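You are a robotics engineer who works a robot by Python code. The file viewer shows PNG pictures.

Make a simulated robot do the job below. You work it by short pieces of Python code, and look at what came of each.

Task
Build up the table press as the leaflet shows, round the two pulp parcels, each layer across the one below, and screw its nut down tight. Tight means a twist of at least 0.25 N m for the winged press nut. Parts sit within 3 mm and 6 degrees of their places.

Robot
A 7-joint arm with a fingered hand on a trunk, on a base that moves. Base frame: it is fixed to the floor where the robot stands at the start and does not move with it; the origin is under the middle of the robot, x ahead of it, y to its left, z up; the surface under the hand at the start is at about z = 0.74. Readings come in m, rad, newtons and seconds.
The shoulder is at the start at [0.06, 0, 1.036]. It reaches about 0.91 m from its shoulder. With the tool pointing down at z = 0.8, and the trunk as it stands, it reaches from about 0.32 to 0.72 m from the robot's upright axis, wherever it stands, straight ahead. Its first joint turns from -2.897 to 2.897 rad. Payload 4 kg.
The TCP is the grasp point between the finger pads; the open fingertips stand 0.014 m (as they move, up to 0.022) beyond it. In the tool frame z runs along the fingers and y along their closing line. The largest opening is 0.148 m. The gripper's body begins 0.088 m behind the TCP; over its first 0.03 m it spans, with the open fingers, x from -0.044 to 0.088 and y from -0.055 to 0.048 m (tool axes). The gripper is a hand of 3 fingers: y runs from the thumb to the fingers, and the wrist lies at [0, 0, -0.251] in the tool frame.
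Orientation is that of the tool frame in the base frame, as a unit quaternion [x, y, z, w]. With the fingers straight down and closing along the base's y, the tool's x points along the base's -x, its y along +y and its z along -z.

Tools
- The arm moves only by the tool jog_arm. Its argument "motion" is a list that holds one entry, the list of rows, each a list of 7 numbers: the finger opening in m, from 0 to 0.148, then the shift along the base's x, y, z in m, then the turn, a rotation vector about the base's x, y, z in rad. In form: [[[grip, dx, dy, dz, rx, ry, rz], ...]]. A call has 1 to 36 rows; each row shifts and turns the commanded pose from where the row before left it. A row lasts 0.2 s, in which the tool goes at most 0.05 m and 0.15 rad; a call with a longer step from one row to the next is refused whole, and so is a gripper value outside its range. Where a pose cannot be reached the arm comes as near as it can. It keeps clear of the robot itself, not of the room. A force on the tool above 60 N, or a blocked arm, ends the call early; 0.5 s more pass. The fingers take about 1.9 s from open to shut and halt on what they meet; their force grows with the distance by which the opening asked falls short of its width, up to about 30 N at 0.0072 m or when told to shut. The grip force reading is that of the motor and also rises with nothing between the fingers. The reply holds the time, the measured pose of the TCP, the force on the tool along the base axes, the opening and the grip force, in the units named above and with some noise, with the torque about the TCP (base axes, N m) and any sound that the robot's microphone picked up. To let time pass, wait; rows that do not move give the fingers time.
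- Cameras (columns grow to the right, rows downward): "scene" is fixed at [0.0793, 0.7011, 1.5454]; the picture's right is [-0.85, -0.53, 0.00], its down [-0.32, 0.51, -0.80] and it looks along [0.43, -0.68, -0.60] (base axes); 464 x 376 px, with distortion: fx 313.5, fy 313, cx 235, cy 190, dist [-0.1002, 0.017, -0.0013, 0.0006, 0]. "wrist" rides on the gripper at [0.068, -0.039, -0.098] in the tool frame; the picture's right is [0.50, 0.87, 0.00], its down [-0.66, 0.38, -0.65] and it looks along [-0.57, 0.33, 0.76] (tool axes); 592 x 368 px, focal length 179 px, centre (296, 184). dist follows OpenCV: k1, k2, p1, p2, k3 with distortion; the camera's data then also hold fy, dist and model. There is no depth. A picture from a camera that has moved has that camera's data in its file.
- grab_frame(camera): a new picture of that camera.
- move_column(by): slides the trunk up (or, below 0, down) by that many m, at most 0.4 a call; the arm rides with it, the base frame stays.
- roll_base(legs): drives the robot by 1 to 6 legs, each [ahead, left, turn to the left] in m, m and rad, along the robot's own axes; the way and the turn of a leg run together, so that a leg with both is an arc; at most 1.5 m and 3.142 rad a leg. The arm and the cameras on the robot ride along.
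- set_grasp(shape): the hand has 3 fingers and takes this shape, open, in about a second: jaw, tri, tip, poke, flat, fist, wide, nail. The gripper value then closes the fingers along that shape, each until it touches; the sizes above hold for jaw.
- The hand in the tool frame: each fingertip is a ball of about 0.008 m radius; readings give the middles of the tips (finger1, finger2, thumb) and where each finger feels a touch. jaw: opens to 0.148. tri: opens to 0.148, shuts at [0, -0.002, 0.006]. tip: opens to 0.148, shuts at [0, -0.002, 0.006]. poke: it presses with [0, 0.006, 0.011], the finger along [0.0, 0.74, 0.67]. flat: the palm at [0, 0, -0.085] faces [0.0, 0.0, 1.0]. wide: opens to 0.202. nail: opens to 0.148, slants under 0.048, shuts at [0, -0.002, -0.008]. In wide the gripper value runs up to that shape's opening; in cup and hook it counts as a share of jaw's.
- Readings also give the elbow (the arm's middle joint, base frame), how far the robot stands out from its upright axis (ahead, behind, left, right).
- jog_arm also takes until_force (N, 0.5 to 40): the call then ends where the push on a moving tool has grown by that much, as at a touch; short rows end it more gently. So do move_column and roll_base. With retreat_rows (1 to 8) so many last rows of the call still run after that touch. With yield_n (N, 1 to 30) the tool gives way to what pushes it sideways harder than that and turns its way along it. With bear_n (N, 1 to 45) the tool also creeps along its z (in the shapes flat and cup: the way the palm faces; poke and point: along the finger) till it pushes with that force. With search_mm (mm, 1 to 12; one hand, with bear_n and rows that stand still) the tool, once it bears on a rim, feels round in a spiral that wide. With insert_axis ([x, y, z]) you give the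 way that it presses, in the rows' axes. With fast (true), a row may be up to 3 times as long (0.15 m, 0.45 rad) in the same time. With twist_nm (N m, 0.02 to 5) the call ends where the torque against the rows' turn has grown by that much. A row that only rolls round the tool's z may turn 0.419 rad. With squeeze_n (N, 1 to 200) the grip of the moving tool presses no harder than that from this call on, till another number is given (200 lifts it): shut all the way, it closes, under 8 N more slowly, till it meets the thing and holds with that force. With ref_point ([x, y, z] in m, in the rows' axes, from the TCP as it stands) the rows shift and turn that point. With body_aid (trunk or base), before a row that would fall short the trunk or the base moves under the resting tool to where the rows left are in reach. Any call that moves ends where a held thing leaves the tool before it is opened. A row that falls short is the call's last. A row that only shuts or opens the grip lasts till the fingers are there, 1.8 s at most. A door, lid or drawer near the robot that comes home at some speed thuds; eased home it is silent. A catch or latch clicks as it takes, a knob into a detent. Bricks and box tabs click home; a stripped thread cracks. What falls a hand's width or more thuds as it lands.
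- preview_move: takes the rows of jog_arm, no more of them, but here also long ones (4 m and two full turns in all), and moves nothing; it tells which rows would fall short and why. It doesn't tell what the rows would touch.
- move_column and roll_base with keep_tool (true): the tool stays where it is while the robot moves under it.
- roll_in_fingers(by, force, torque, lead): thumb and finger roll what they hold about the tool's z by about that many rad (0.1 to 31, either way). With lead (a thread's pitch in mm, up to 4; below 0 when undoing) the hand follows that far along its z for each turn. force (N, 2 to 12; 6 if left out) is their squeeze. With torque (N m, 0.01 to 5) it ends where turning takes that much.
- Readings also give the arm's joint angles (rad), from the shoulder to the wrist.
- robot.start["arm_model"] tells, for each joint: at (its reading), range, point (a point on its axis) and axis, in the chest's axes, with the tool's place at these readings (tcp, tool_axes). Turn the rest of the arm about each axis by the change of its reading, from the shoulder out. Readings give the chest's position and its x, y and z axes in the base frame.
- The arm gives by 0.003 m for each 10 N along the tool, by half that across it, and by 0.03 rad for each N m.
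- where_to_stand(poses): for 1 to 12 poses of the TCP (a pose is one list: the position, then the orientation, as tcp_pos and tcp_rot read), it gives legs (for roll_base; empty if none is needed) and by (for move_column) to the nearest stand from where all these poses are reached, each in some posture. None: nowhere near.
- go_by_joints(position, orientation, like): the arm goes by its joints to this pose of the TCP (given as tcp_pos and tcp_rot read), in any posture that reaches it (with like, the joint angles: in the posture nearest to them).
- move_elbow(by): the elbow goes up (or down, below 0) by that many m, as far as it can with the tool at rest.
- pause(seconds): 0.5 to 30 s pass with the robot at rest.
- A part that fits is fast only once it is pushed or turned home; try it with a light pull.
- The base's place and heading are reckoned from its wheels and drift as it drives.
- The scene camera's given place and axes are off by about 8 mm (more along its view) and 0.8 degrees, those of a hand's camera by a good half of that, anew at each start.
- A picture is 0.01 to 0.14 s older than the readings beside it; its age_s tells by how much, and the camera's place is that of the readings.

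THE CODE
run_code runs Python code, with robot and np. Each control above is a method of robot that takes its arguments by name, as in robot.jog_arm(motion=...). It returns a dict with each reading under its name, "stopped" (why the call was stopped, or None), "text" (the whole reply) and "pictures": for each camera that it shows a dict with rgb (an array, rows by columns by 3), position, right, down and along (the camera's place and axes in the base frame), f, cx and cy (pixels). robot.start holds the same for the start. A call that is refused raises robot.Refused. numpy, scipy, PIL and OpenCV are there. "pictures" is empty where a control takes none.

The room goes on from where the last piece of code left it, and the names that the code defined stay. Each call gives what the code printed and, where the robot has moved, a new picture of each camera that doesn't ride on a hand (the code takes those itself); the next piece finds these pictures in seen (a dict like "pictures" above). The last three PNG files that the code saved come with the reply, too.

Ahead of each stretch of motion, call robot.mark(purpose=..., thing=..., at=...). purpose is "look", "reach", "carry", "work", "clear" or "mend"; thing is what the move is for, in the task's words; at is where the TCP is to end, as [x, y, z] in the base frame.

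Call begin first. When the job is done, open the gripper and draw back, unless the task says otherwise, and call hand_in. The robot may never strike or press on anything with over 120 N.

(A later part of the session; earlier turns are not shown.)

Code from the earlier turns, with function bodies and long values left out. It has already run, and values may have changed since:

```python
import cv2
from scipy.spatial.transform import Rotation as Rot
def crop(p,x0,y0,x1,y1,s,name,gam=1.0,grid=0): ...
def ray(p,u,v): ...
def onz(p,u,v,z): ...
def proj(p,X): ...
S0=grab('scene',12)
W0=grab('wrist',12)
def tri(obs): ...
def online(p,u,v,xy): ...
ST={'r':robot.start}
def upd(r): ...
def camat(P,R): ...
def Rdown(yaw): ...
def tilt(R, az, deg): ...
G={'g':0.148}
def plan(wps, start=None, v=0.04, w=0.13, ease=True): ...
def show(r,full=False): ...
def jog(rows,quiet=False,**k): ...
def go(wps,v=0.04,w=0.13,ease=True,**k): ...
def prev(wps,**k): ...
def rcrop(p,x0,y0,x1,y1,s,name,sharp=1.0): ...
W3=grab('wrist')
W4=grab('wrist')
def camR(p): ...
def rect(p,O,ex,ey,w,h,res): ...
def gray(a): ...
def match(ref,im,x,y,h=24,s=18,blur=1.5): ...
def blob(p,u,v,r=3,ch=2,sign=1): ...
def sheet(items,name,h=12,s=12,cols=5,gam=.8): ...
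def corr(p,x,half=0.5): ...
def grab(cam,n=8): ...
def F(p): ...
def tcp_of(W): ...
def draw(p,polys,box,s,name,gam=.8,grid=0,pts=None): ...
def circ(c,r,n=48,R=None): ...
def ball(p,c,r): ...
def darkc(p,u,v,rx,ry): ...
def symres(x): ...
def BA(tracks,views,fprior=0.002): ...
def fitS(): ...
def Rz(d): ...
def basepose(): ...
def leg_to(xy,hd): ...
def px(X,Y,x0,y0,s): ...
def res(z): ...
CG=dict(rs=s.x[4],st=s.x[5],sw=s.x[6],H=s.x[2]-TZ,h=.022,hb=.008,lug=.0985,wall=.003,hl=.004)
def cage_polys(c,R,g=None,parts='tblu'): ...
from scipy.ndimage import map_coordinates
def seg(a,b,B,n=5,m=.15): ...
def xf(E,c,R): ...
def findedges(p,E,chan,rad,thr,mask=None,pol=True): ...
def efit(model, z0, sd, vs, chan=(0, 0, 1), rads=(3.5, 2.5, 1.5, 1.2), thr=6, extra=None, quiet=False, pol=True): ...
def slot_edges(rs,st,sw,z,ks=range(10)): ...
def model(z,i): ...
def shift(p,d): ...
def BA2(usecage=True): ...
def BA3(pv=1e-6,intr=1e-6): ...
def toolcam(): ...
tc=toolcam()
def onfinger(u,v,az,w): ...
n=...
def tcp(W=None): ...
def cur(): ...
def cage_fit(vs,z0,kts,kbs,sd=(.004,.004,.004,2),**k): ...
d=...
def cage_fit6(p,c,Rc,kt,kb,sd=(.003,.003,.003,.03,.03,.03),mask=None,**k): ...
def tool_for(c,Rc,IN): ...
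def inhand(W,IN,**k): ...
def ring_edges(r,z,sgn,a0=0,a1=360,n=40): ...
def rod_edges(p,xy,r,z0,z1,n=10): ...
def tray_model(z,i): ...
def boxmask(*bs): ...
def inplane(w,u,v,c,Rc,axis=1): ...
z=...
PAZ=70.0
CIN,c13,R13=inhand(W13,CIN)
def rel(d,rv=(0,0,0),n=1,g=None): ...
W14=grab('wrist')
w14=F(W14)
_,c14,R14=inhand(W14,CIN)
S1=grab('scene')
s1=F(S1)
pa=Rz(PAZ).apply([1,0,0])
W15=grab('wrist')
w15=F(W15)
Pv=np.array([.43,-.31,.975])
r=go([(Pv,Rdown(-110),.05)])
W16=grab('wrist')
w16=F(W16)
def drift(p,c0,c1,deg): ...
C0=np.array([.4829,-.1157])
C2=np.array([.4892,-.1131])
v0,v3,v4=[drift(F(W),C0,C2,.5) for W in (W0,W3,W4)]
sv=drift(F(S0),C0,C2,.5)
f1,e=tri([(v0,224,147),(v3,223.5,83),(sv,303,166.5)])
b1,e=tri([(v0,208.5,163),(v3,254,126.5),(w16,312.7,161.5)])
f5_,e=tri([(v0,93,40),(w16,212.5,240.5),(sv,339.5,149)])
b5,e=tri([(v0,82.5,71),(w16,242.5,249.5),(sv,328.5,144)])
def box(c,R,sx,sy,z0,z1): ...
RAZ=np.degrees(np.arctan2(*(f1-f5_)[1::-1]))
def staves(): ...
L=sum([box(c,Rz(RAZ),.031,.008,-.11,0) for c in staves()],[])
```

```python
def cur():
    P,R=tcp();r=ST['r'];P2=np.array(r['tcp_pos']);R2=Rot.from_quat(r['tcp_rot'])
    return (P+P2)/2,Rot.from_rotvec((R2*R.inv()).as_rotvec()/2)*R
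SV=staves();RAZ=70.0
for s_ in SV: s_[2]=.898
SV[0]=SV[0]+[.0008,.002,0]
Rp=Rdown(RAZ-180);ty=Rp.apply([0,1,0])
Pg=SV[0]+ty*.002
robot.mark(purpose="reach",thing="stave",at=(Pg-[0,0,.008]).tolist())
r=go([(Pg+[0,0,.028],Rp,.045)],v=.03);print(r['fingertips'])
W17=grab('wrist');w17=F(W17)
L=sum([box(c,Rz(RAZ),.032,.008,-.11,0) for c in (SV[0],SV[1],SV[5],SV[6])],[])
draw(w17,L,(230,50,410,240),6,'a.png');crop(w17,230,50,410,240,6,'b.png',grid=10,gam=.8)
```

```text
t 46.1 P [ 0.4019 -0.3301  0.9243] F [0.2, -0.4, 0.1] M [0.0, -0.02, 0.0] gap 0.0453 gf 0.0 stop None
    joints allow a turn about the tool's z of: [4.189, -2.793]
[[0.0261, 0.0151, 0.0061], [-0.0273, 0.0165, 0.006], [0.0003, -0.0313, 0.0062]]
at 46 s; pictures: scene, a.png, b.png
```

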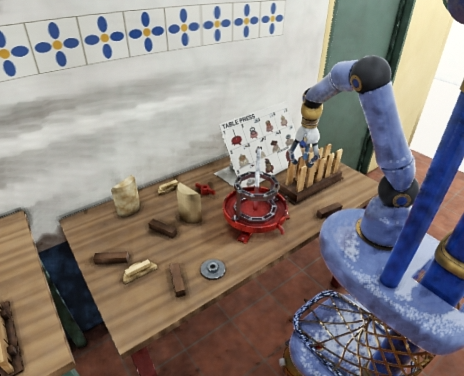

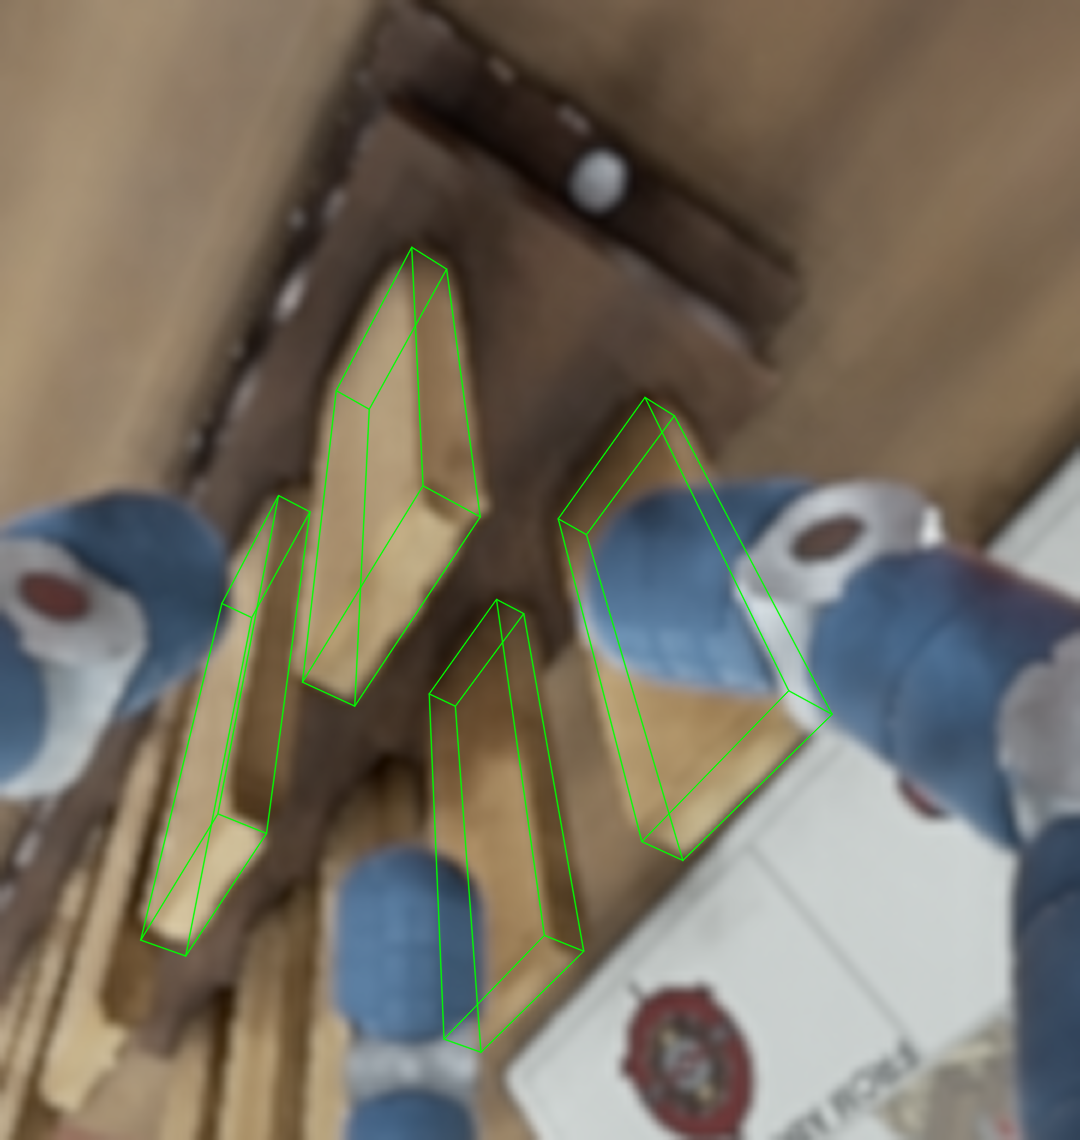

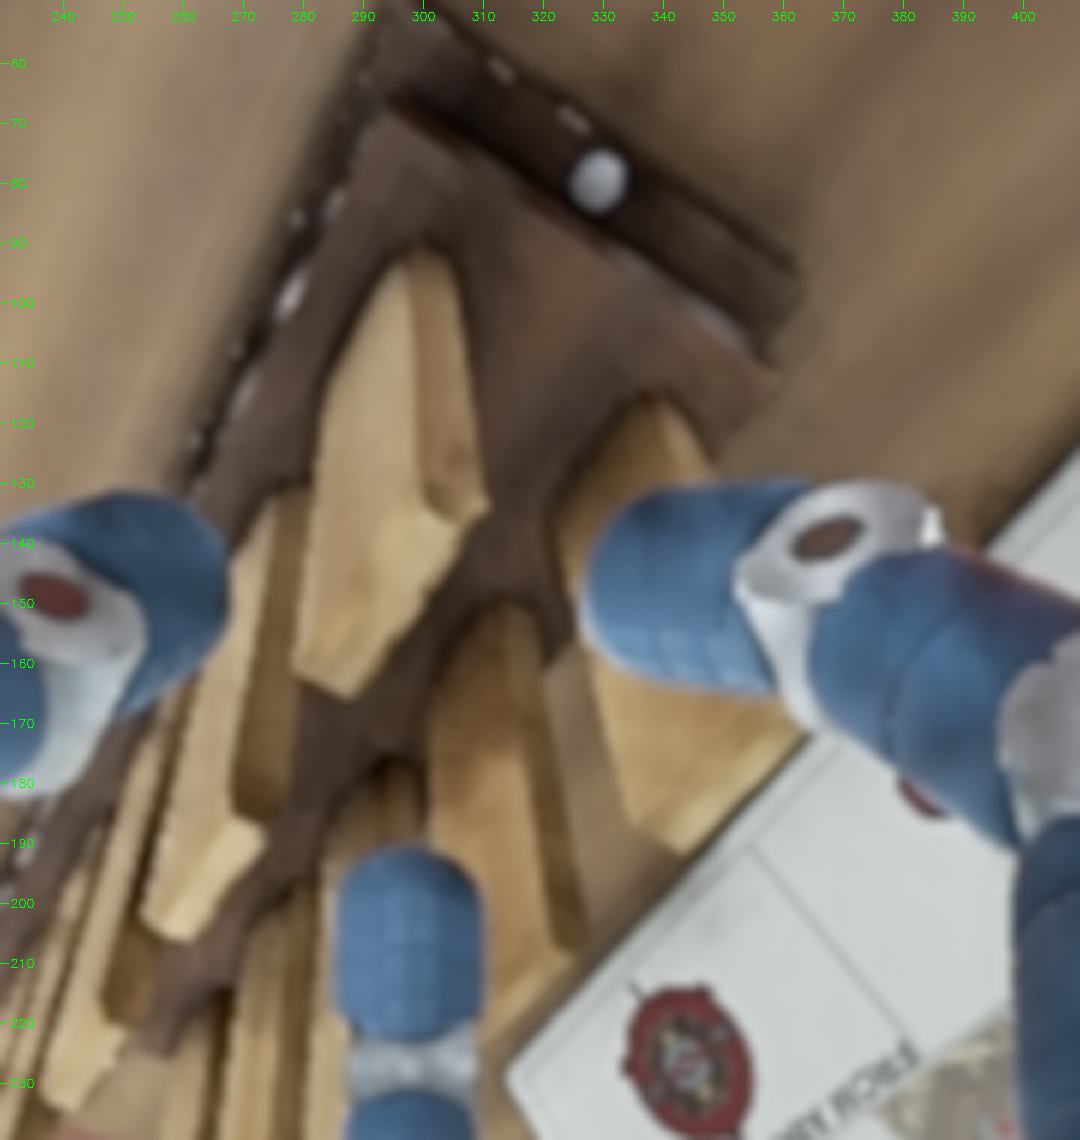

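```python
Pg=SV[0]+ty*.003+[0,0,-.010]
r=go([(Pg,Rp,.045)],v=.02,quiet=True)
r=jog(rel([0,0,0],g=0.0,n=2));print(r['fingertips'])
W18=grab('wrist');w18=F(W18);print(tcp_of(W18)[0])
L=sum([box(c,Rz(RAZ),.032,.008,-.11,0) for c in (SV[0],)],[])
draw(w18,L,(200,50,410,240),6,'a.png')
```

```text
t 48.9 P [ 0.4018 -0.3287  0.8897] F [-0.4, -0.4, 0.2] M [0.0, 0.0, 0.01] gap 0.0113 gf 0.0 stop None
    mean force: [0.09, -0.15, -0.12]
    touch: [-, [-0.0081, -0.0014, 0.0077], [0.0003, -0.0111, 0.0064]]
    joints allow a turn about the tool's z of: [4.189, -2.793]
[[0.0122, 0.0072, 0.0054], [-0.0074, 0.0062, 0.0056], [0.0, -0.0179, 0.0072]]
[ 0.4013 -0.3299  0.889 ]
at 49 s; pictures: scene, a.png
```

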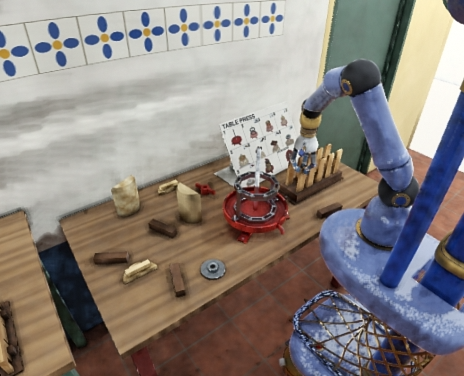

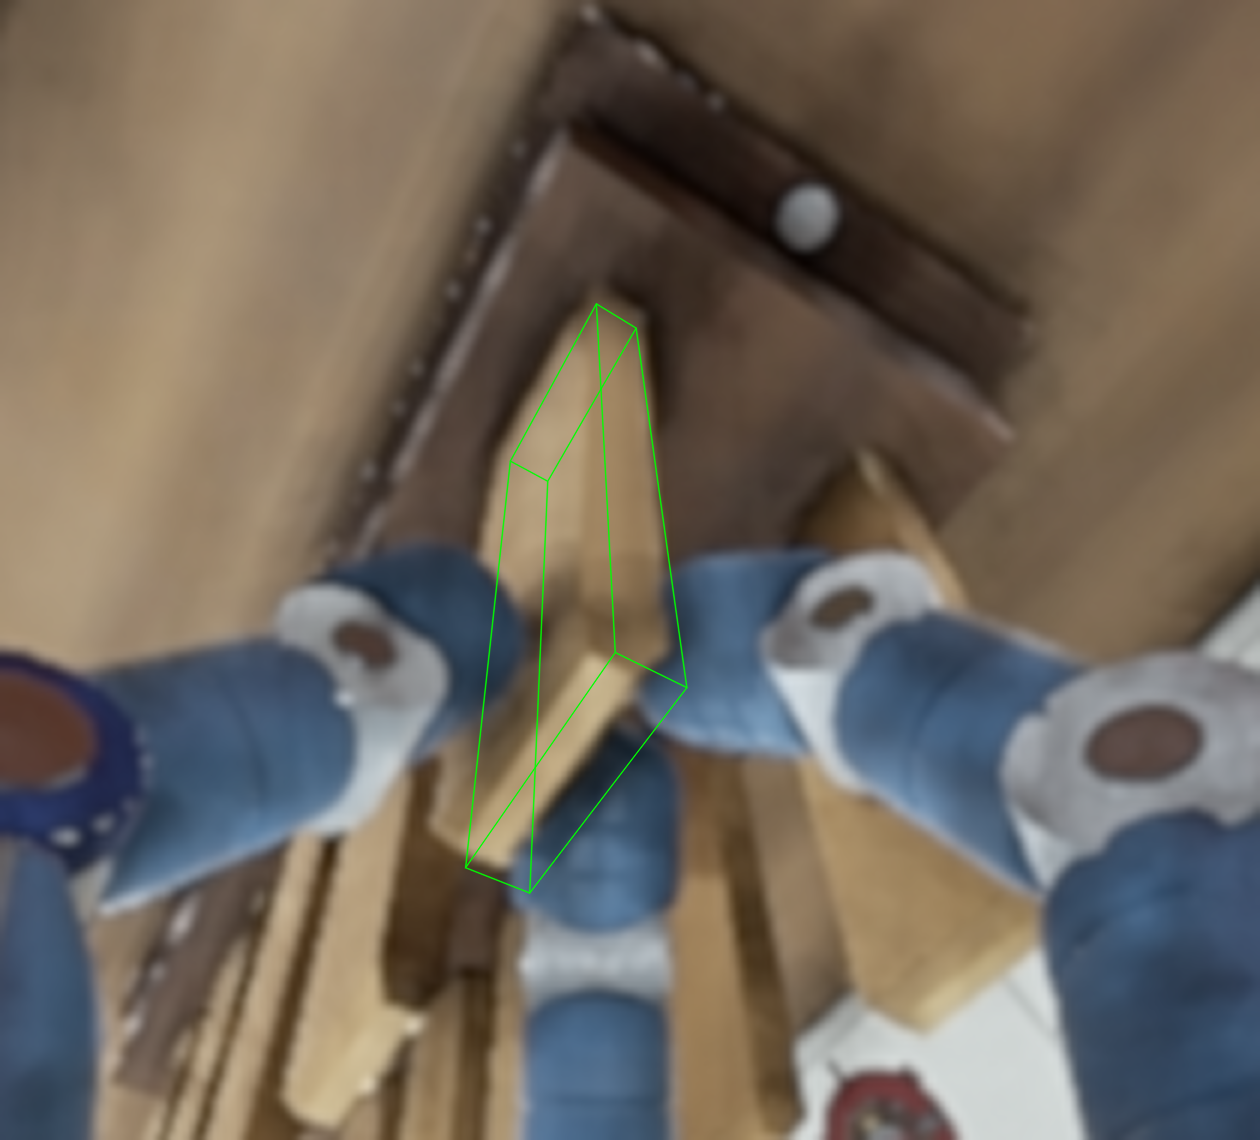

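```python
r=jog(rel([0,0,0],g=0.0,n=2));print(r['fingertips'])
robot.mark(purpose="carry",thing="stave",at=(Pg+[0,0,.06]).tolist())
if r['grasp_force']>10:
    r=jog(rel([0,0,.006])+rel([0,0,.054],n=4));print(r['fingertips'])
W19=grab('wrist');w19=F(W19);P,R=tcp_of(W19)
L=box(P+R.apply([0,-.006,-.009]),Rz(RAZ),.032,.008,-.148,0)
draw(w19,L,(200,50,410,240),6,'a.png',grid=10)
```

```text
t 49.6 P [ 0.4018 -0.3287  0.8894] F [-0.8, 0.5, 0.5] M [-0.01, -0.02, 0.0] gap 0.0108 gf 29.0 stop None
    mean force: [-0.05, 0.05, 0.24]
    touch: [-, -, [0.0001, -0.0104, 0.0044]]
    joints allow a turn about the tool's z of: [4.189, -2.793]
[[0.0058, 0.0053, 0.003], [-0.0034, 0.0044, 0.0052], [-0.0004, -0.0147, 0.005]]
t 51.0 P [ 0.4008 -0.3309  0.9469] F [0.1, 0.1, 0.1] M [-0.03, 0.02, 0.0] gap 0.0108 gf 30.2 stop None
    touch: [-, -, [0.0002, -0.0096, 0.0044]]
    joints allow a turn about the tool's z of: [4.189, -2.793]
[[0.0058, 0.0053, 0.003], [-0.0034, 0.0044, 0.0052], [-0.0004, -0.0147, 0.005]]
at 51 s; pictures: scene, a.png
```

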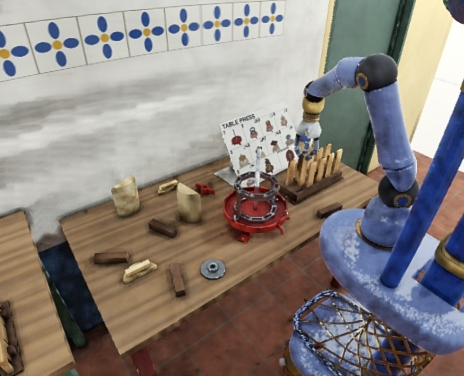

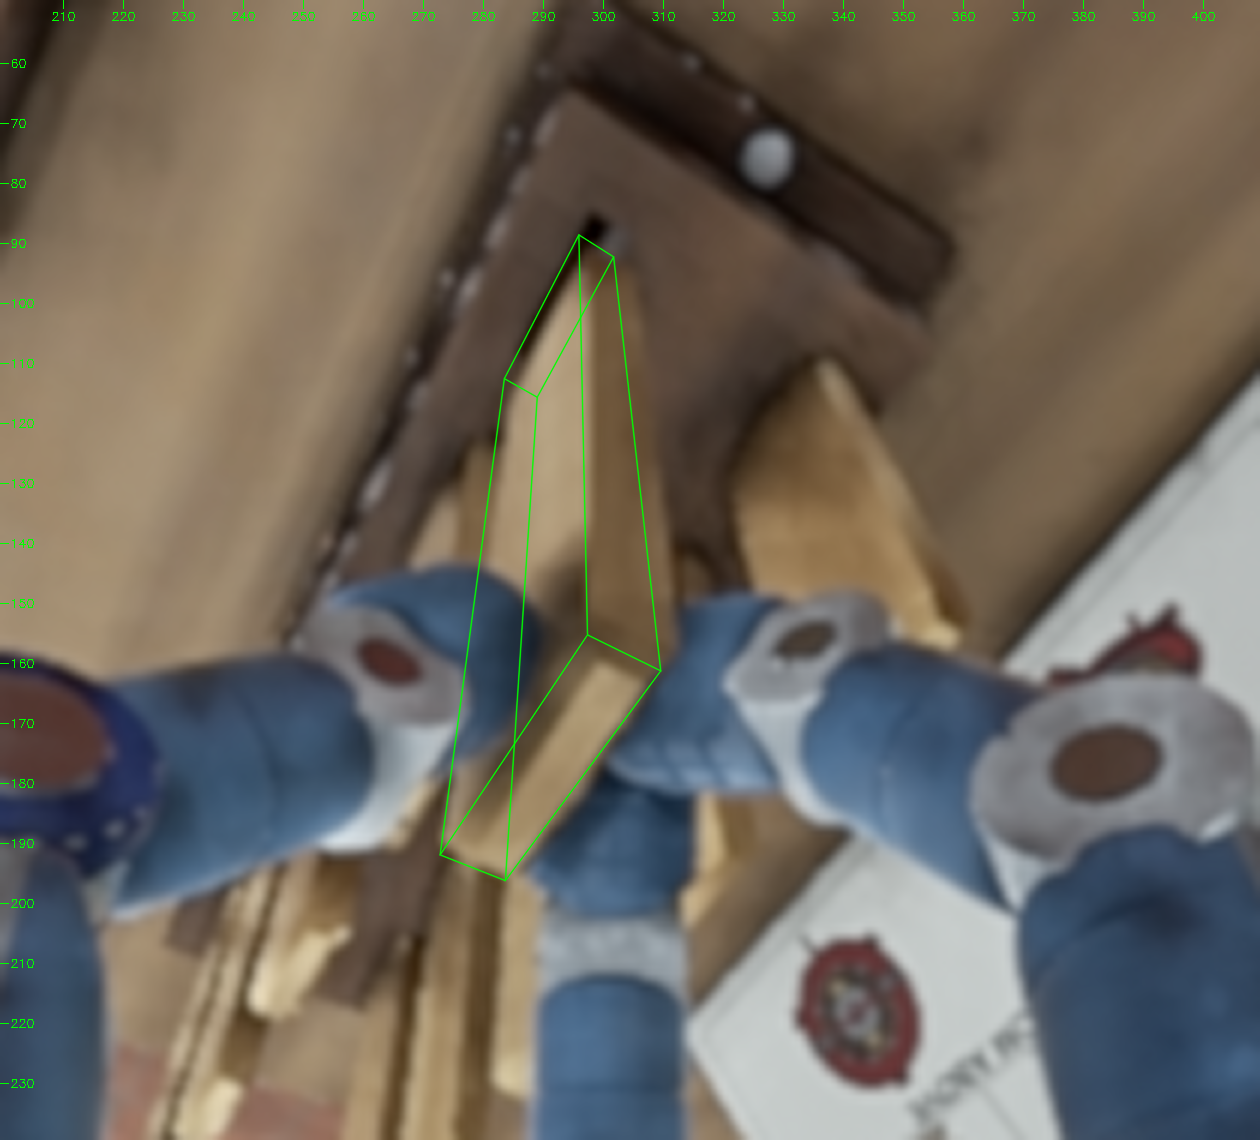

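```python
CC=np.array([.4893,-.1128,.7953]);CAZ=70.0
def slot_pose(phi,z,c=None,az=None):
    c=CC if c is None else c;az=CAZ if az is None else az
    a=phi-70+az;u=Rz(a).apply([1,0,0]);return np.array([c[0],c[1],z])+u*CG['rs'],a
def slot_yaw(phi,az=None):
    a=phi+((CAZ if az is None else az)-70)
    y=(a+90)%180-180
    return y if y<-20 else y-180
print([(p,slot_yaw(p)) for p in range(16,360,36)])
SL=.150
def hover(phi,zb):
    p,a=slot_pose(phi,zb);R=Rdown(slot_yaw(phi));return p-R.apply([0,-.005,SL-.009]),R
P,R=cur();Ph,Rh=hover(160,.932)
robot.mark(purpose="carry",thing="stave",at=hover(160,.791)[0].tolist())
r=go([([P[0],P[1],1.06],None,None),((P+Ph)/2*[1,1,0]+[0,0,1.09],Rh,None),(Ph,Rh,None)],v=.04)
W20=grab('wrist');w20=F(W20);P,R=tcp_of(W20)
L=box(P+R.apply([0,-.005,-.009]),R*Rot.from_quat([0,1,0,0]),.032,.008,-SL,0)
draw(w20,L+cage_polys(CC,Rz(CAZ),parts='tb'),(230,20,420,200),6,'a.png',grid=10)
crop(w20,260,70,330,200,8,'b.png',grid=5)
S1=grab('scene');s1=F(S1);crop(s1,245,120,305,240,8,'c.png',grid=5,gam=.8)
```

```text
[(16, -74.0), (52, -38.0), (88, -182.0), (124, -146.0), (160, -110.0), (196, -74.0), (232, -38.0), (268, -182.0), (304, -146.0), (340, -110.0)]
t 54.0 P [ 0.4286 -0.0922  1.0739] F [0.0, 0.2, -0.8] M [0.0, 0.01, 0.01] gap 0.0108 gf 30.4 stop None
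    touch: [-, -, [-0.0005, -0.0106, 0.0045]]
    joints allow a turn about the tool's z of: [3.491, -3.491]
at 54 s; pictures: scene, a.png, b.png, c.png
```

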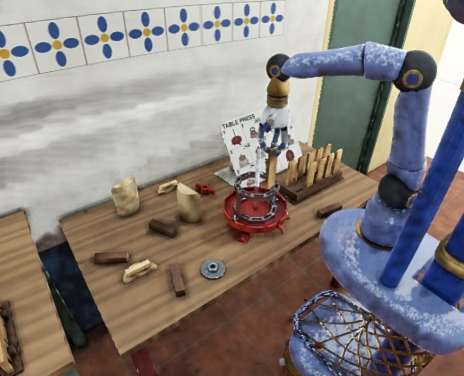

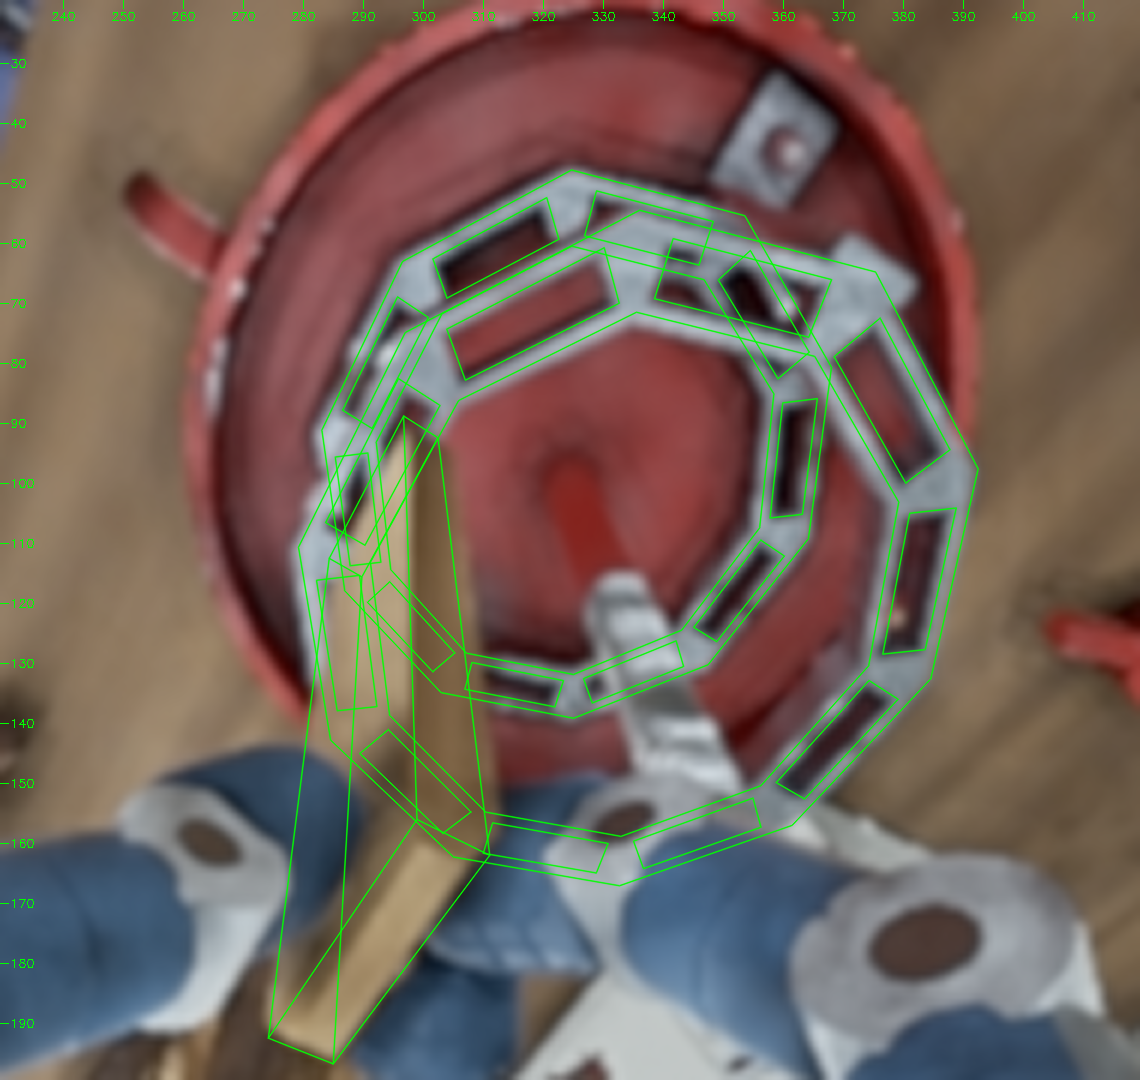

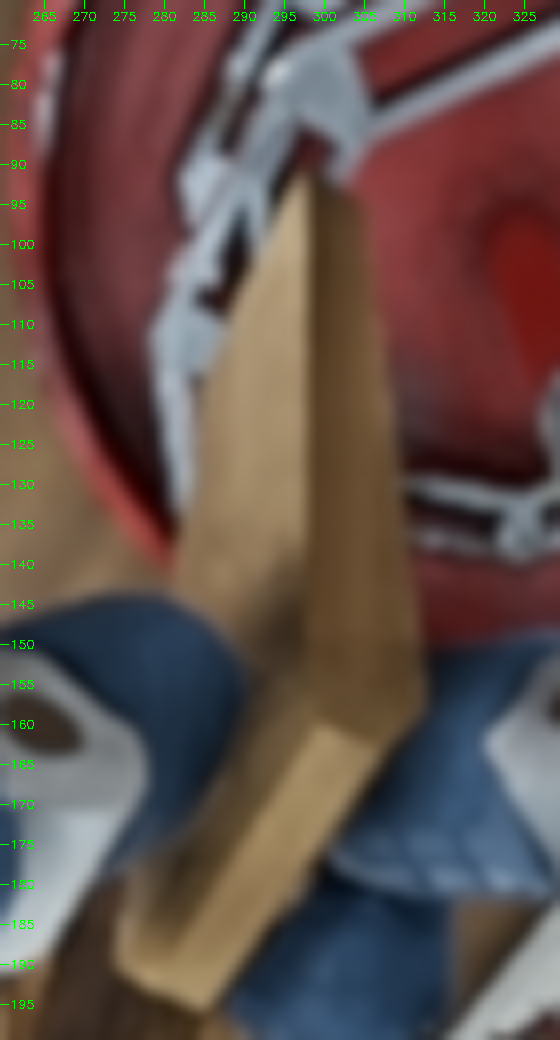

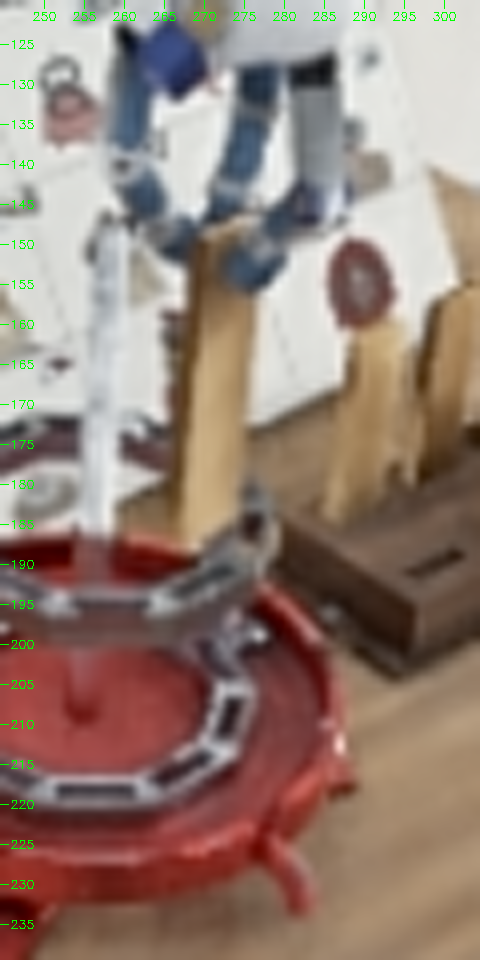

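```python
_fe=findedges
def findedges(p,E,chan,rad,thr,mask=None,pol=True):
    if chan is not None: return _fe(p,E,chan,rad,thr,mask,pol)
    g=cv2.GaussianBlur(p['rgb'].astype(np.float32),(0,0),.5)
    u=proj(p,E[:,:3]);t=proj(p,E[:,:3]+E[:,3:6]*1e-4)-u
    n=np.stack([-t[:,1],t[:,0]],1);n/=np.linalg.norm(n,axis=1)[:,None]
    ss=np.arange(-rad,rad+.01,.125);Q=u[:,None]+ss[None,:,None]*n[:,None]
    def sm(Q): return np.stack([map_coordinates(g[...,k],[Q[...,1],Q[...,0]],order=3,mode='nearest') for k in range(3)],-1)
    d=np.linalg.norm(sm(Q+.5*n[:,None])-sm(Q-.5*n[:,None]),axis=-1)
    loc=np.zeros_like(d,bool);loc[:,1:-1]=(d[:,1:-1]>=d[:,2:])&(d[:,1:-1]>=d[:,:-2])
    sc=np.where(loc,d*np.exp(-.5*(ss/rad)**2),0);i=sc.argmax(1);ar=np.arange(len(E))
    ok=(sc[ar,i]>thr)&(u[:,0]>2)&(u[:,0]<g.shape[1]-3)&(u[:,1]>2)&(u[:,1]<g.shape[0]-3)&((E[:,:3]-p['position'])@p['along']>0.01)
    if mask is not None: ok&=mask(u,E)
    return ok,Q[ar,i],n
def stave_edges(W,T,L,cw,ct,zmax=None):
    w,t=W/2,T/2;B=[0,0,1];Lb=L-.003;ze=(zmax or Lb)-.004
    E=[seg([w,-t,.022],[w,-t,ze],B,14,0),seg([w,t,.010],[w,t,ze],B,12,0),seg([-w,-t,.06],[-w,-t,max(ze,.061)],B,6,0)]
    if zmax is None: E+=[seg([-w,-t,Lb],[w,-t,Lb],B,12,.08),seg([w,-t,Lb],[w,t,Lb],B,5,.2)]
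    a,b=w-cw,t-ct
    E+=[seg([-a,-b,0],[a,-b,0],B,8),seg([-a,b,0],[a,b,0],B,8),seg([a,-b,0],[a,b,0],B,4,.25),seg([-a,-b,0],[-a,b,0],B,4,.25)]
    return np.vstack(E)
def tcam(W):
    q=dict(tc);q['rgb']=W['rgb'];return q
def smodel(z,i): return xf(stave_edges(*z[6:11]),z[:3],Rot.from_rotvec(z[3:6]))
zs=efit(smodel,[0,-.0045,-.009,0,0,0,.032,.009,.149,.0015,.0015],[.002,.001,.002,.02,.02,.05,.0008,.001,.004,.001,.001],[(tcam(W19),None),(tcam(W20),None)],chan=None,rads=(3,2.5,2,1.5,1.2),thr=5)
def stave_polys(z):
    W,T,L,cw,ct=z[6:11];R=Rot.from_rotvec(z[3:6]);return box(z[:3],R,W,T,.003,L-.003)+box(z[:3],R,W-2*cw,T-2*ct,0,L)[:2]
draw(tcam(W20),stave_polys(zs),(260,70,330,200),8,'a.png')
P,R=tcp_of(W20)
sv1=drift(s1,C0,C2,.5)
draw(sv1,[P+R.apply(l) for l in stave_polys(zs)]+cage_polys(CC,Rz(CAZ),parts='t'),(245,135,290,205),14,'b.png')
```

```text
fit [ 0.0002 -0.0048 -0.01   -0.0159 -0.0076 -0.0271  0.0343  0.0101  0.1498  0.0027  0.0024] 
  sd [0.0011 0.0006 0.0016 0.0033 0.0055 0.0065 0.0008 0.0002 0.0036 0.0003 0.0001] n [69, 70] med 0.16
at 54 s; pictures: a.png, b.png
```

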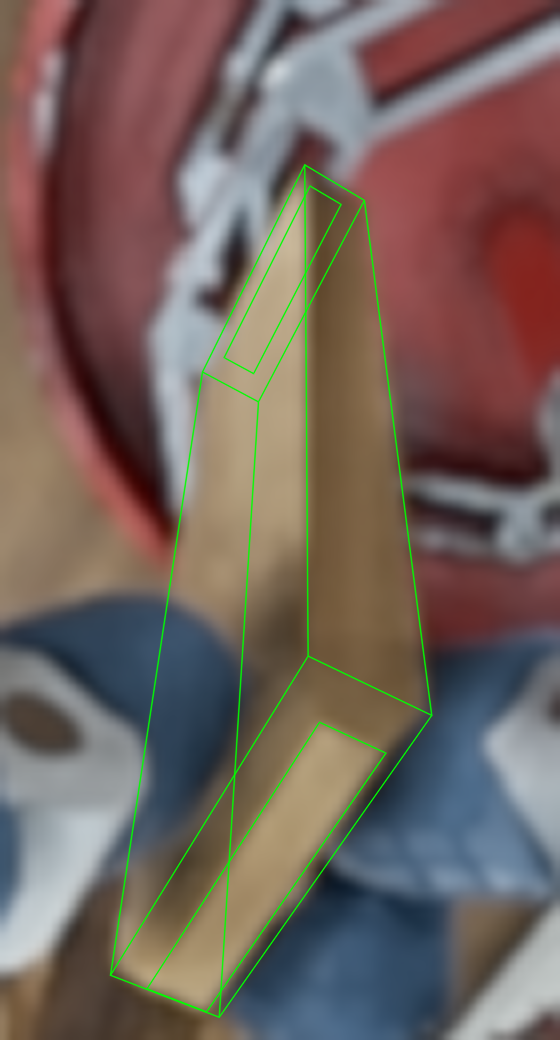

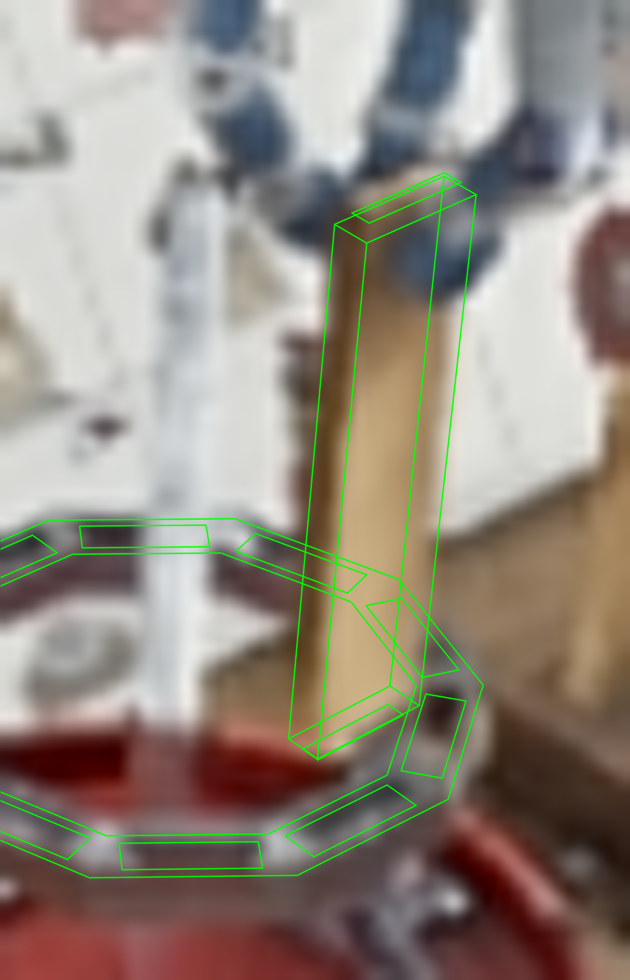

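```python
SDIM=zs[6:11].copy();SL=.150
def fit_stave(W,z0=None,zmax=None,rads=(4,3,2,1.5,1.2),sd=(.002,.0008,.001,.02,.02,.05)):
    E=stave_edges(*SDIM,zmax=zmax)
    z=efit(lambda z,i:xf(E,z[:3],Rot.from_rotvec(z[3:6])),[0,-.0048,-.01,0,0,0] if z0 is None else z0,sd,[(tcam(W),None)],chan=None,rads=rads,thr=5,quiet=True)
    return z,int(ST['fs'][0][0].sum())
from matplotlib.path import Path as MP
from scipy.spatial import ConvexHull
def hullmask(p,Ls,grow=2):
    out=[]
    for L in Ls:
        X=np.vstack(L);X=X[(X-p['position'])@p['along']>.01]
        if len(X)<4: continue
        u=proj(p,X);u=np.vstack([u+d for d in np.array([[1,1],[1,-1],[-1,1],[-1,-1]])*grow]);out.append((MP(u[ConvexHull(u).vertices]),np.linalg.norm(X-p['position'],axis=1).min()))
    return out
FINGERS=MP([(0,368),(0,140),(245,140),(290,140),(310,145),(350,145),(420,158),(592,158),(592,368)])
DONE=[]
def placed_polys(phi,c=None,az=None):
    p,a=slot_pose(phi,.791,c,az);return box(p,Rz(a),.011,.035,0,SL)
def fit_cage(w,P,R,zs=None):
    Ls=[placed_polys(f)[1:2]+[placed_polys(f)[0]+[0,0,.01]] for f in DONE]
    if zs is not None: Ls.append([P+R.apply(l) for l in stave_polys(np.r_[zs,SDIM])])
    Ls.append([circ([*CC[:2],.79],.008),circ([*CC[:2],1.056],.008)])
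    hs=hullmask(w,Ls)
    def mask(u,E):
        ok=~FINGERS.contains_points(u)
        for h,d in hs: ok&=~h.contains_points(u)
        ro=[circ(CC+[0,0,z],r) for z in (CG['H'],CG['H']-.022) for r in(.081,)]
        return ok
    free=[k for k in range(10) if (88+36*k)%360 not in DONE]
    E=np.vstack([slot_edges(CG['rs'],CG['st'],CG['sw'],CG['H'],free),slot_edges(CG['rs'],.0091,CG['sw'],CG['hb'],free),deca_edges(CG['H']),deca_edges(CG['hb'])])
    z=efit(lambda z,i:xf(E,z[:3],Rz(z[3])),[*CC,CAZ],[.0015,.0015,.001,.3],[(w,mask)],rads=(2.5,2,1.5,1.2),quiet=True)
    return z,int(ST['fs'][0][0].sum())
def deca_edges(z):
    ro=CG['rs']+.0086;ri=CG['rs']-.0086;k=np.tan(np.radians(18))
    E=np.vstack([seg([ro,-ro*k,z],[ro,ro*k,z],[-1,0,0],5,.25),seg([ri,-ri*k,z],[ri,ri*k,z],[1,0,0],5,.15)])
    return np.vstack([xf(E,[0,0,0],Rz(18+36*j)) for j in range(10)])
def align(W,phi,zs,zb):
    w=F(W);P,R=tcp_of(W);z,n=fit_cage(w,P,R,zs)
    p,a=slot_pose(phi,zb+z[2]-CC[2],z[:3],z[3]);Rs=Rdown(slot_yaw(phi,z[3]))
    Rin=Rot.from_rotvec(zs[3:6]);tip=zs[:3]+Rin.apply([0,0,SL])
    Rt=Rs*Rin.inv();Pt=p-Rt.apply(tip)
    print('cage',z,n,'tip now',P+R.apply(tip),'want',p,'turn',(Rt*R.inv()).as_rotvec())
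    return Pt-P,(Rt*R.inv()).as_rotvec(),z
def look_stave(W,zs,z,name='a.png'):
    w=F(W);P,R=tcp_of(W)
    return draw(w,[P+R.apply(l) for l in stave_polys(np.r_[zs,SDIM])]+cage_polys(z[:3],Rz(z[3]),parts='t'),(200,30,420,200),4,name)
zs,n=fit_stave(W20);print(zs,n)
d,rv,z=align(W20,160,zs,.920)
r=jog(rel(d,rv,n=2)+rel([0,0,-.024],n=4)+rel([0,0,-.080],n=8),until_force=5)
W21=grab('wrist');zs2,n=fit_stave(W21,zs);print(zs2,n)
d,rv,z=align(W21,160,zs,.812);print(d)
look_stave(W21,zs,z);crop(F(W21),230,50,370,200,7,'b.png')
```

```text
Traceback (most recent call last):
  File "code44", line 7, in <module>
    from matplotlib.path import Path as MP
ModuleNotFoundError: No module named 'matplotlib'
at 54 s; pictures: none, as the robot has not moved
```

```python
from scipy.spatial import ConvexHull
class MP:
    def __init__(s,v): s.v=np.array(v,np.float32)
    def contains_points(s,u): return np.array([cv2.pointPolygonTest(s.v,(float(a),float(b)),False)>=0 for a,b in u])
def hullmask(p,Ls,grow=2):
    out=[]
    for L in Ls:
        X=np.vstack(L);X=X[(X-p['position'])@p['along']>.01]
        if len(X)<4: continue
        u=proj(p,X);u=np.vstack([u+d for d in np.array([[1,1],[1,-1],[-1,1],[-1,-1]])*grow]);out.append(MP(u[ConvexHull(u).vertices]))
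    return out
FINGERS=MP([(0,368),(0,140),(245,140),(290,140),(310,145),(350,145),(420,158),(592,158),(592,368)])
DONE=[]
def placed_polys(phi,c=None,az=None):
    p,a=slot_pose(phi,.791,c,az);return box(p,Rz(a),.010,.034,0,SL)
def deca_edges(z):
    ro=CG['rs']+.0086;ri=CG['rs']-.0086;k=np.tan(np.radians(18))
    E=np.vstack([seg([ro,-ro*k,z],[ro,ro*k,z],[-1,0,0],5,.25),seg([ri,-ri*k,z],[ri,ri*k,z],[1,0,0],5,.15)])
    return np.vstack([xf(E,[0,0,0],Rz(18+36*j)) for j in range(10)])
def hit_box(o,X,c,R,lo,hi):
    # does the segment o->X pass through the box
    a=R.inv().apply(o-c);b=R.inv().apply(X-c)-a
    with np.errstate(divide='ignore',invalid='ignore'):
        t1=(np.array(lo)-a)/b;t2=(np.array(hi)-a)/b
    tn=np.minimum(t1,t2).max(1);tf=np.maximum(t1,t2).min(1);return (tn<tf)&(tf>0)&(tn<.995)
def cage_occ(w,X):
    o=w['position'];h=np.zeros(len(X),bool)
    for f in DONE:
        p,a=slot_pose(f,.791);h|=hit_box(o,X,p,Rz(a),[-.0062,-.0185,0],[.0062,.0185,SL+.002])
    low=X[:,2]<CC[2]+.05
    for f in range(16,360,36):
        p,a=slot_pose(f,CC[2]+CG['H']);h|=low&hit_box(o,X,p,Rz(a),[-.011,-.027,-.024],[.011,.027,.002])
    h|=hit_box(o,X,CC,Rz(0),[-.009,-.009,0],[.009,.009,.262])
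    for sg in(0,180): h|=hit_box(o,X,CC,Rz(CAZ+sg),[.08,-.011,0],[.088,.011,CG['H']])
    return h
def fit_cage(w,P,R,zs=None,fing=None):
    hs=hullmask(w,[[P+R.apply(l) for l in stave_polys(np.r_[zs,SDIM])]]) if zs is not None else []
    def mask(u,E):
        ok=~(fing or FINGERS).contains_points(u)&~cage_occ(w,E[:,:3])
        for h in hs: ok&=~h.contains_points(u)
        return ok
    free=[k for k in range(10) if (88+36*k)%360 not in DONE]
    E=np.vstack([slot_edges(CG['rs'],CG['st'],CG['sw'],CG['H'],free),slot_edges(CG['rs'],.0091,CG['sw'],CG['hb'],free),deca_edges(CG['H']),deca_edges(CG['hb'])] if free else [deca_edges(CG['H']),deca_edges(CG['hb'])])
    z=efit(lambda z,i:xf(E,z[:3],Rz(z[3])),[*CC,CAZ],[.001,.001,.0008,.2],[(w,mask)],rads=(2.5,2,1.5,1.2),quiet=True)
    return z,int(ST['fs'][0][0].sum())
def align(W,phi,zs,zb):
    w=F(W);P,R=tcp_of(W);z,n=fit_cage(w,P,R,zs)
    p,a=slot_pose(phi,zb+z[2]-CC[2],z[:3],z[3]);Rs=Rdown(slot_yaw(phi,z[3]))
    Rin=Rot.from_rotvec(zs[3:6]);tip=zs[:3]+Rin.apply([0,0,SL])
    Rt=Rs*Rin.inv();Pt=p-Rt.apply(tip)
    print('cage',z,n,'tip now',P+R.apply(tip),'want',p,'turn',(Rt*R.inv()).as_rotvec())
    return Pt-P,(Rt*R.inv()).as_rotvec(),z
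def look_stave(W,zs,z,name='a.png'):
    w=F(W);P,R=tcp_of(W)
    return draw(w,[P+R.apply(l) for l in stave_polys(np.r_[zs,SDIM])]+cage_polys(z[:3],Rz(z[3]),parts='t'),(200,30,420,200),4,name)
zs,n=fit_stave(W20);print(zs,n)
d,rv,z=align(W20,160,zs,.920)
assert np.linalg.norm(d)<.02
r=jog(rel(d,rv,n=2)+rel([0,0,-.024],n=5)+rel([0,0,-.080],n=16),until_force=5)
W21=grab('wrist');zs2,n=fit_stave(W21,zs);print(zs2,n)
d,rv,z=align(W21,160,zs,.812);print(d)
look_stave(W21,zs,z);crop(F(W21),230,50,370,200,7,'b.png')
```

```text
[ 0.0002 -0.0047 -0.01   -0.0177 -0.0066 -0.0324] 69
cage [ 0.4885 -0.1138  0.7952 69.978 ] 240 tip now [ 0.4271 -0.0912  0.9346] want [ 0.4234 -0.0901  0.9199] turn [ 0.0125  0.0125 -0.0306]
t 59.1 P [ 0.4262 -0.0917  0.9553] F [0.5, 0.9, -0.4] M [-0.03, 0.02, -0.02] gap 0.0108 gf 29.8 stop None
    touch: [-, -, [-0.0002, -0.0101, 0.0043]]
    joints allow a turn about the tool's z of: [3.491, -3.491]
[ 0.0005 -0.0049 -0.0104 -0.0174  0.0031 -0.0584] 62
cage [ 0.4878 -0.1142  0.7973 69.9755] 164 tip now [ 0.423  -0.0893  0.8162] want [ 0.4227 -0.0905  0.814 ] turn [-0.0011  0.0046 -0.0041]
[ 0.0003 -0.0011 -0.0022]
at 59 s; pictures: scene, a.png, b.png
```

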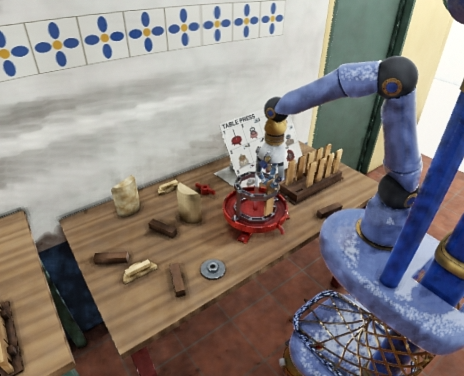

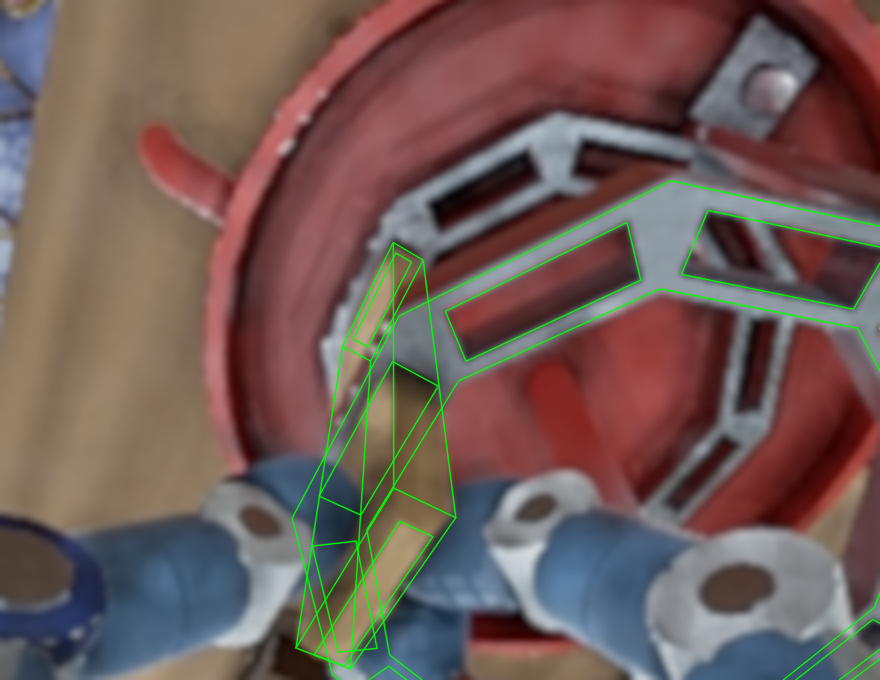

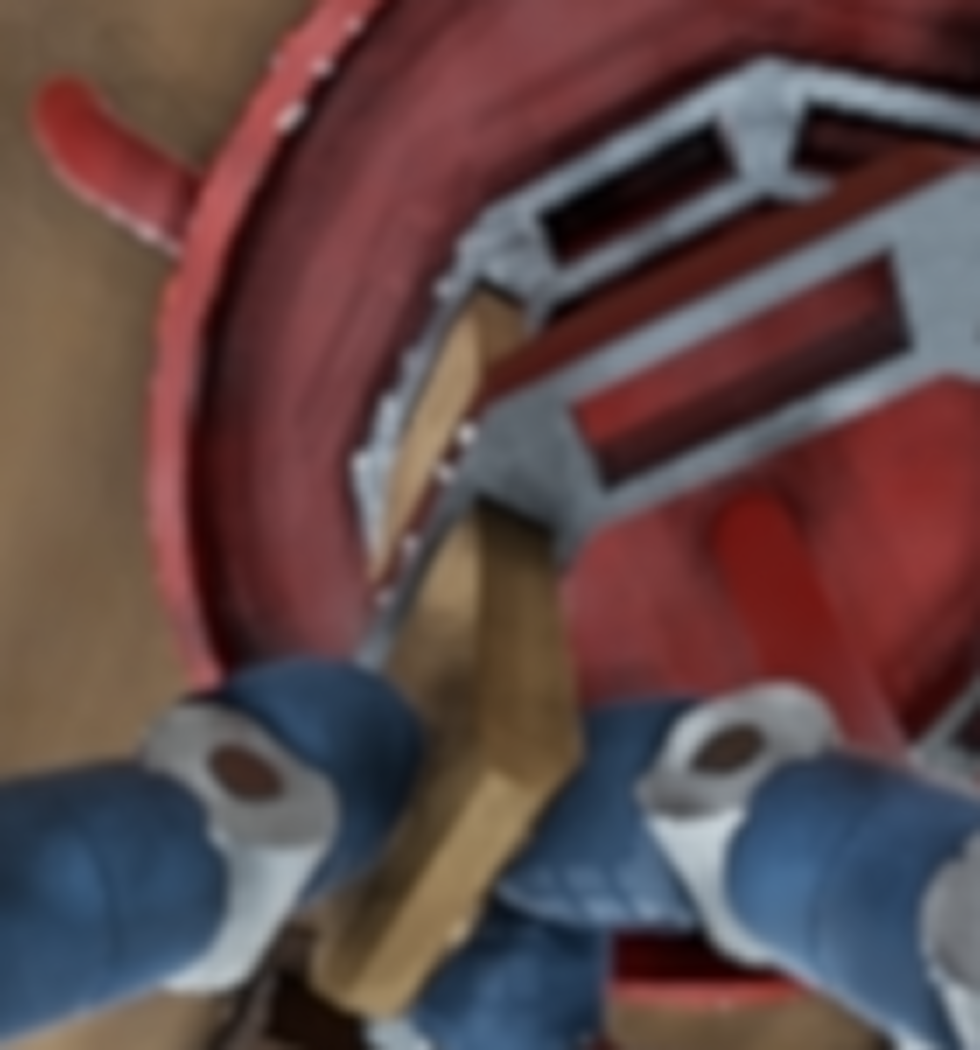

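```python
r=jog(rel([0.0002,-0.0008,-.004])+rel([0,0,-.028],n=7),until_force=5)
W22=grab('wrist');P,R=tcp_of(W22);z,n=fit_cage(F(W22),P,R,zs);print(P,z,n,'TCP above cage origin',P[2]-z[2],'top',(P+R.apply(zs[:3]))[2]-z[2])
crop(F(W22),230,50,370,200,7,'b.png')
S1=grab('scene');crop(S1,225,160,300,240,10,'a.png',gam=.8)
```

```text
t 61.2 P [ 0.427  -0.093   0.9305] F [0.2, -0.4, 1.2] M [-0.06, 0.03, -0.01] gap 0.0109 gf 30.1 stop stopped in row 8: the force on the tool changed by as much as was asked; the commanded pose now lies on the row's line, as far along as the tool got
    touch: [-, -, [-0.0003, -0.0106, 0.005]]
    joints allow a turn about the tool's z of: [3.491, -3.491]
    stopped in row 8: the force on the tool changed by as much as was asked; the commanded pose now lies on the row's line, as far along as the tool got
[ 0.4277 -0.0917  0.9311] [ 0.4884 -0.1141  0.7955 69.9502] 151 TCP above cage origin 0.135571659751883 top 0.14568819678320144
at 61 s; pictures: scene, b.png, a.png
```

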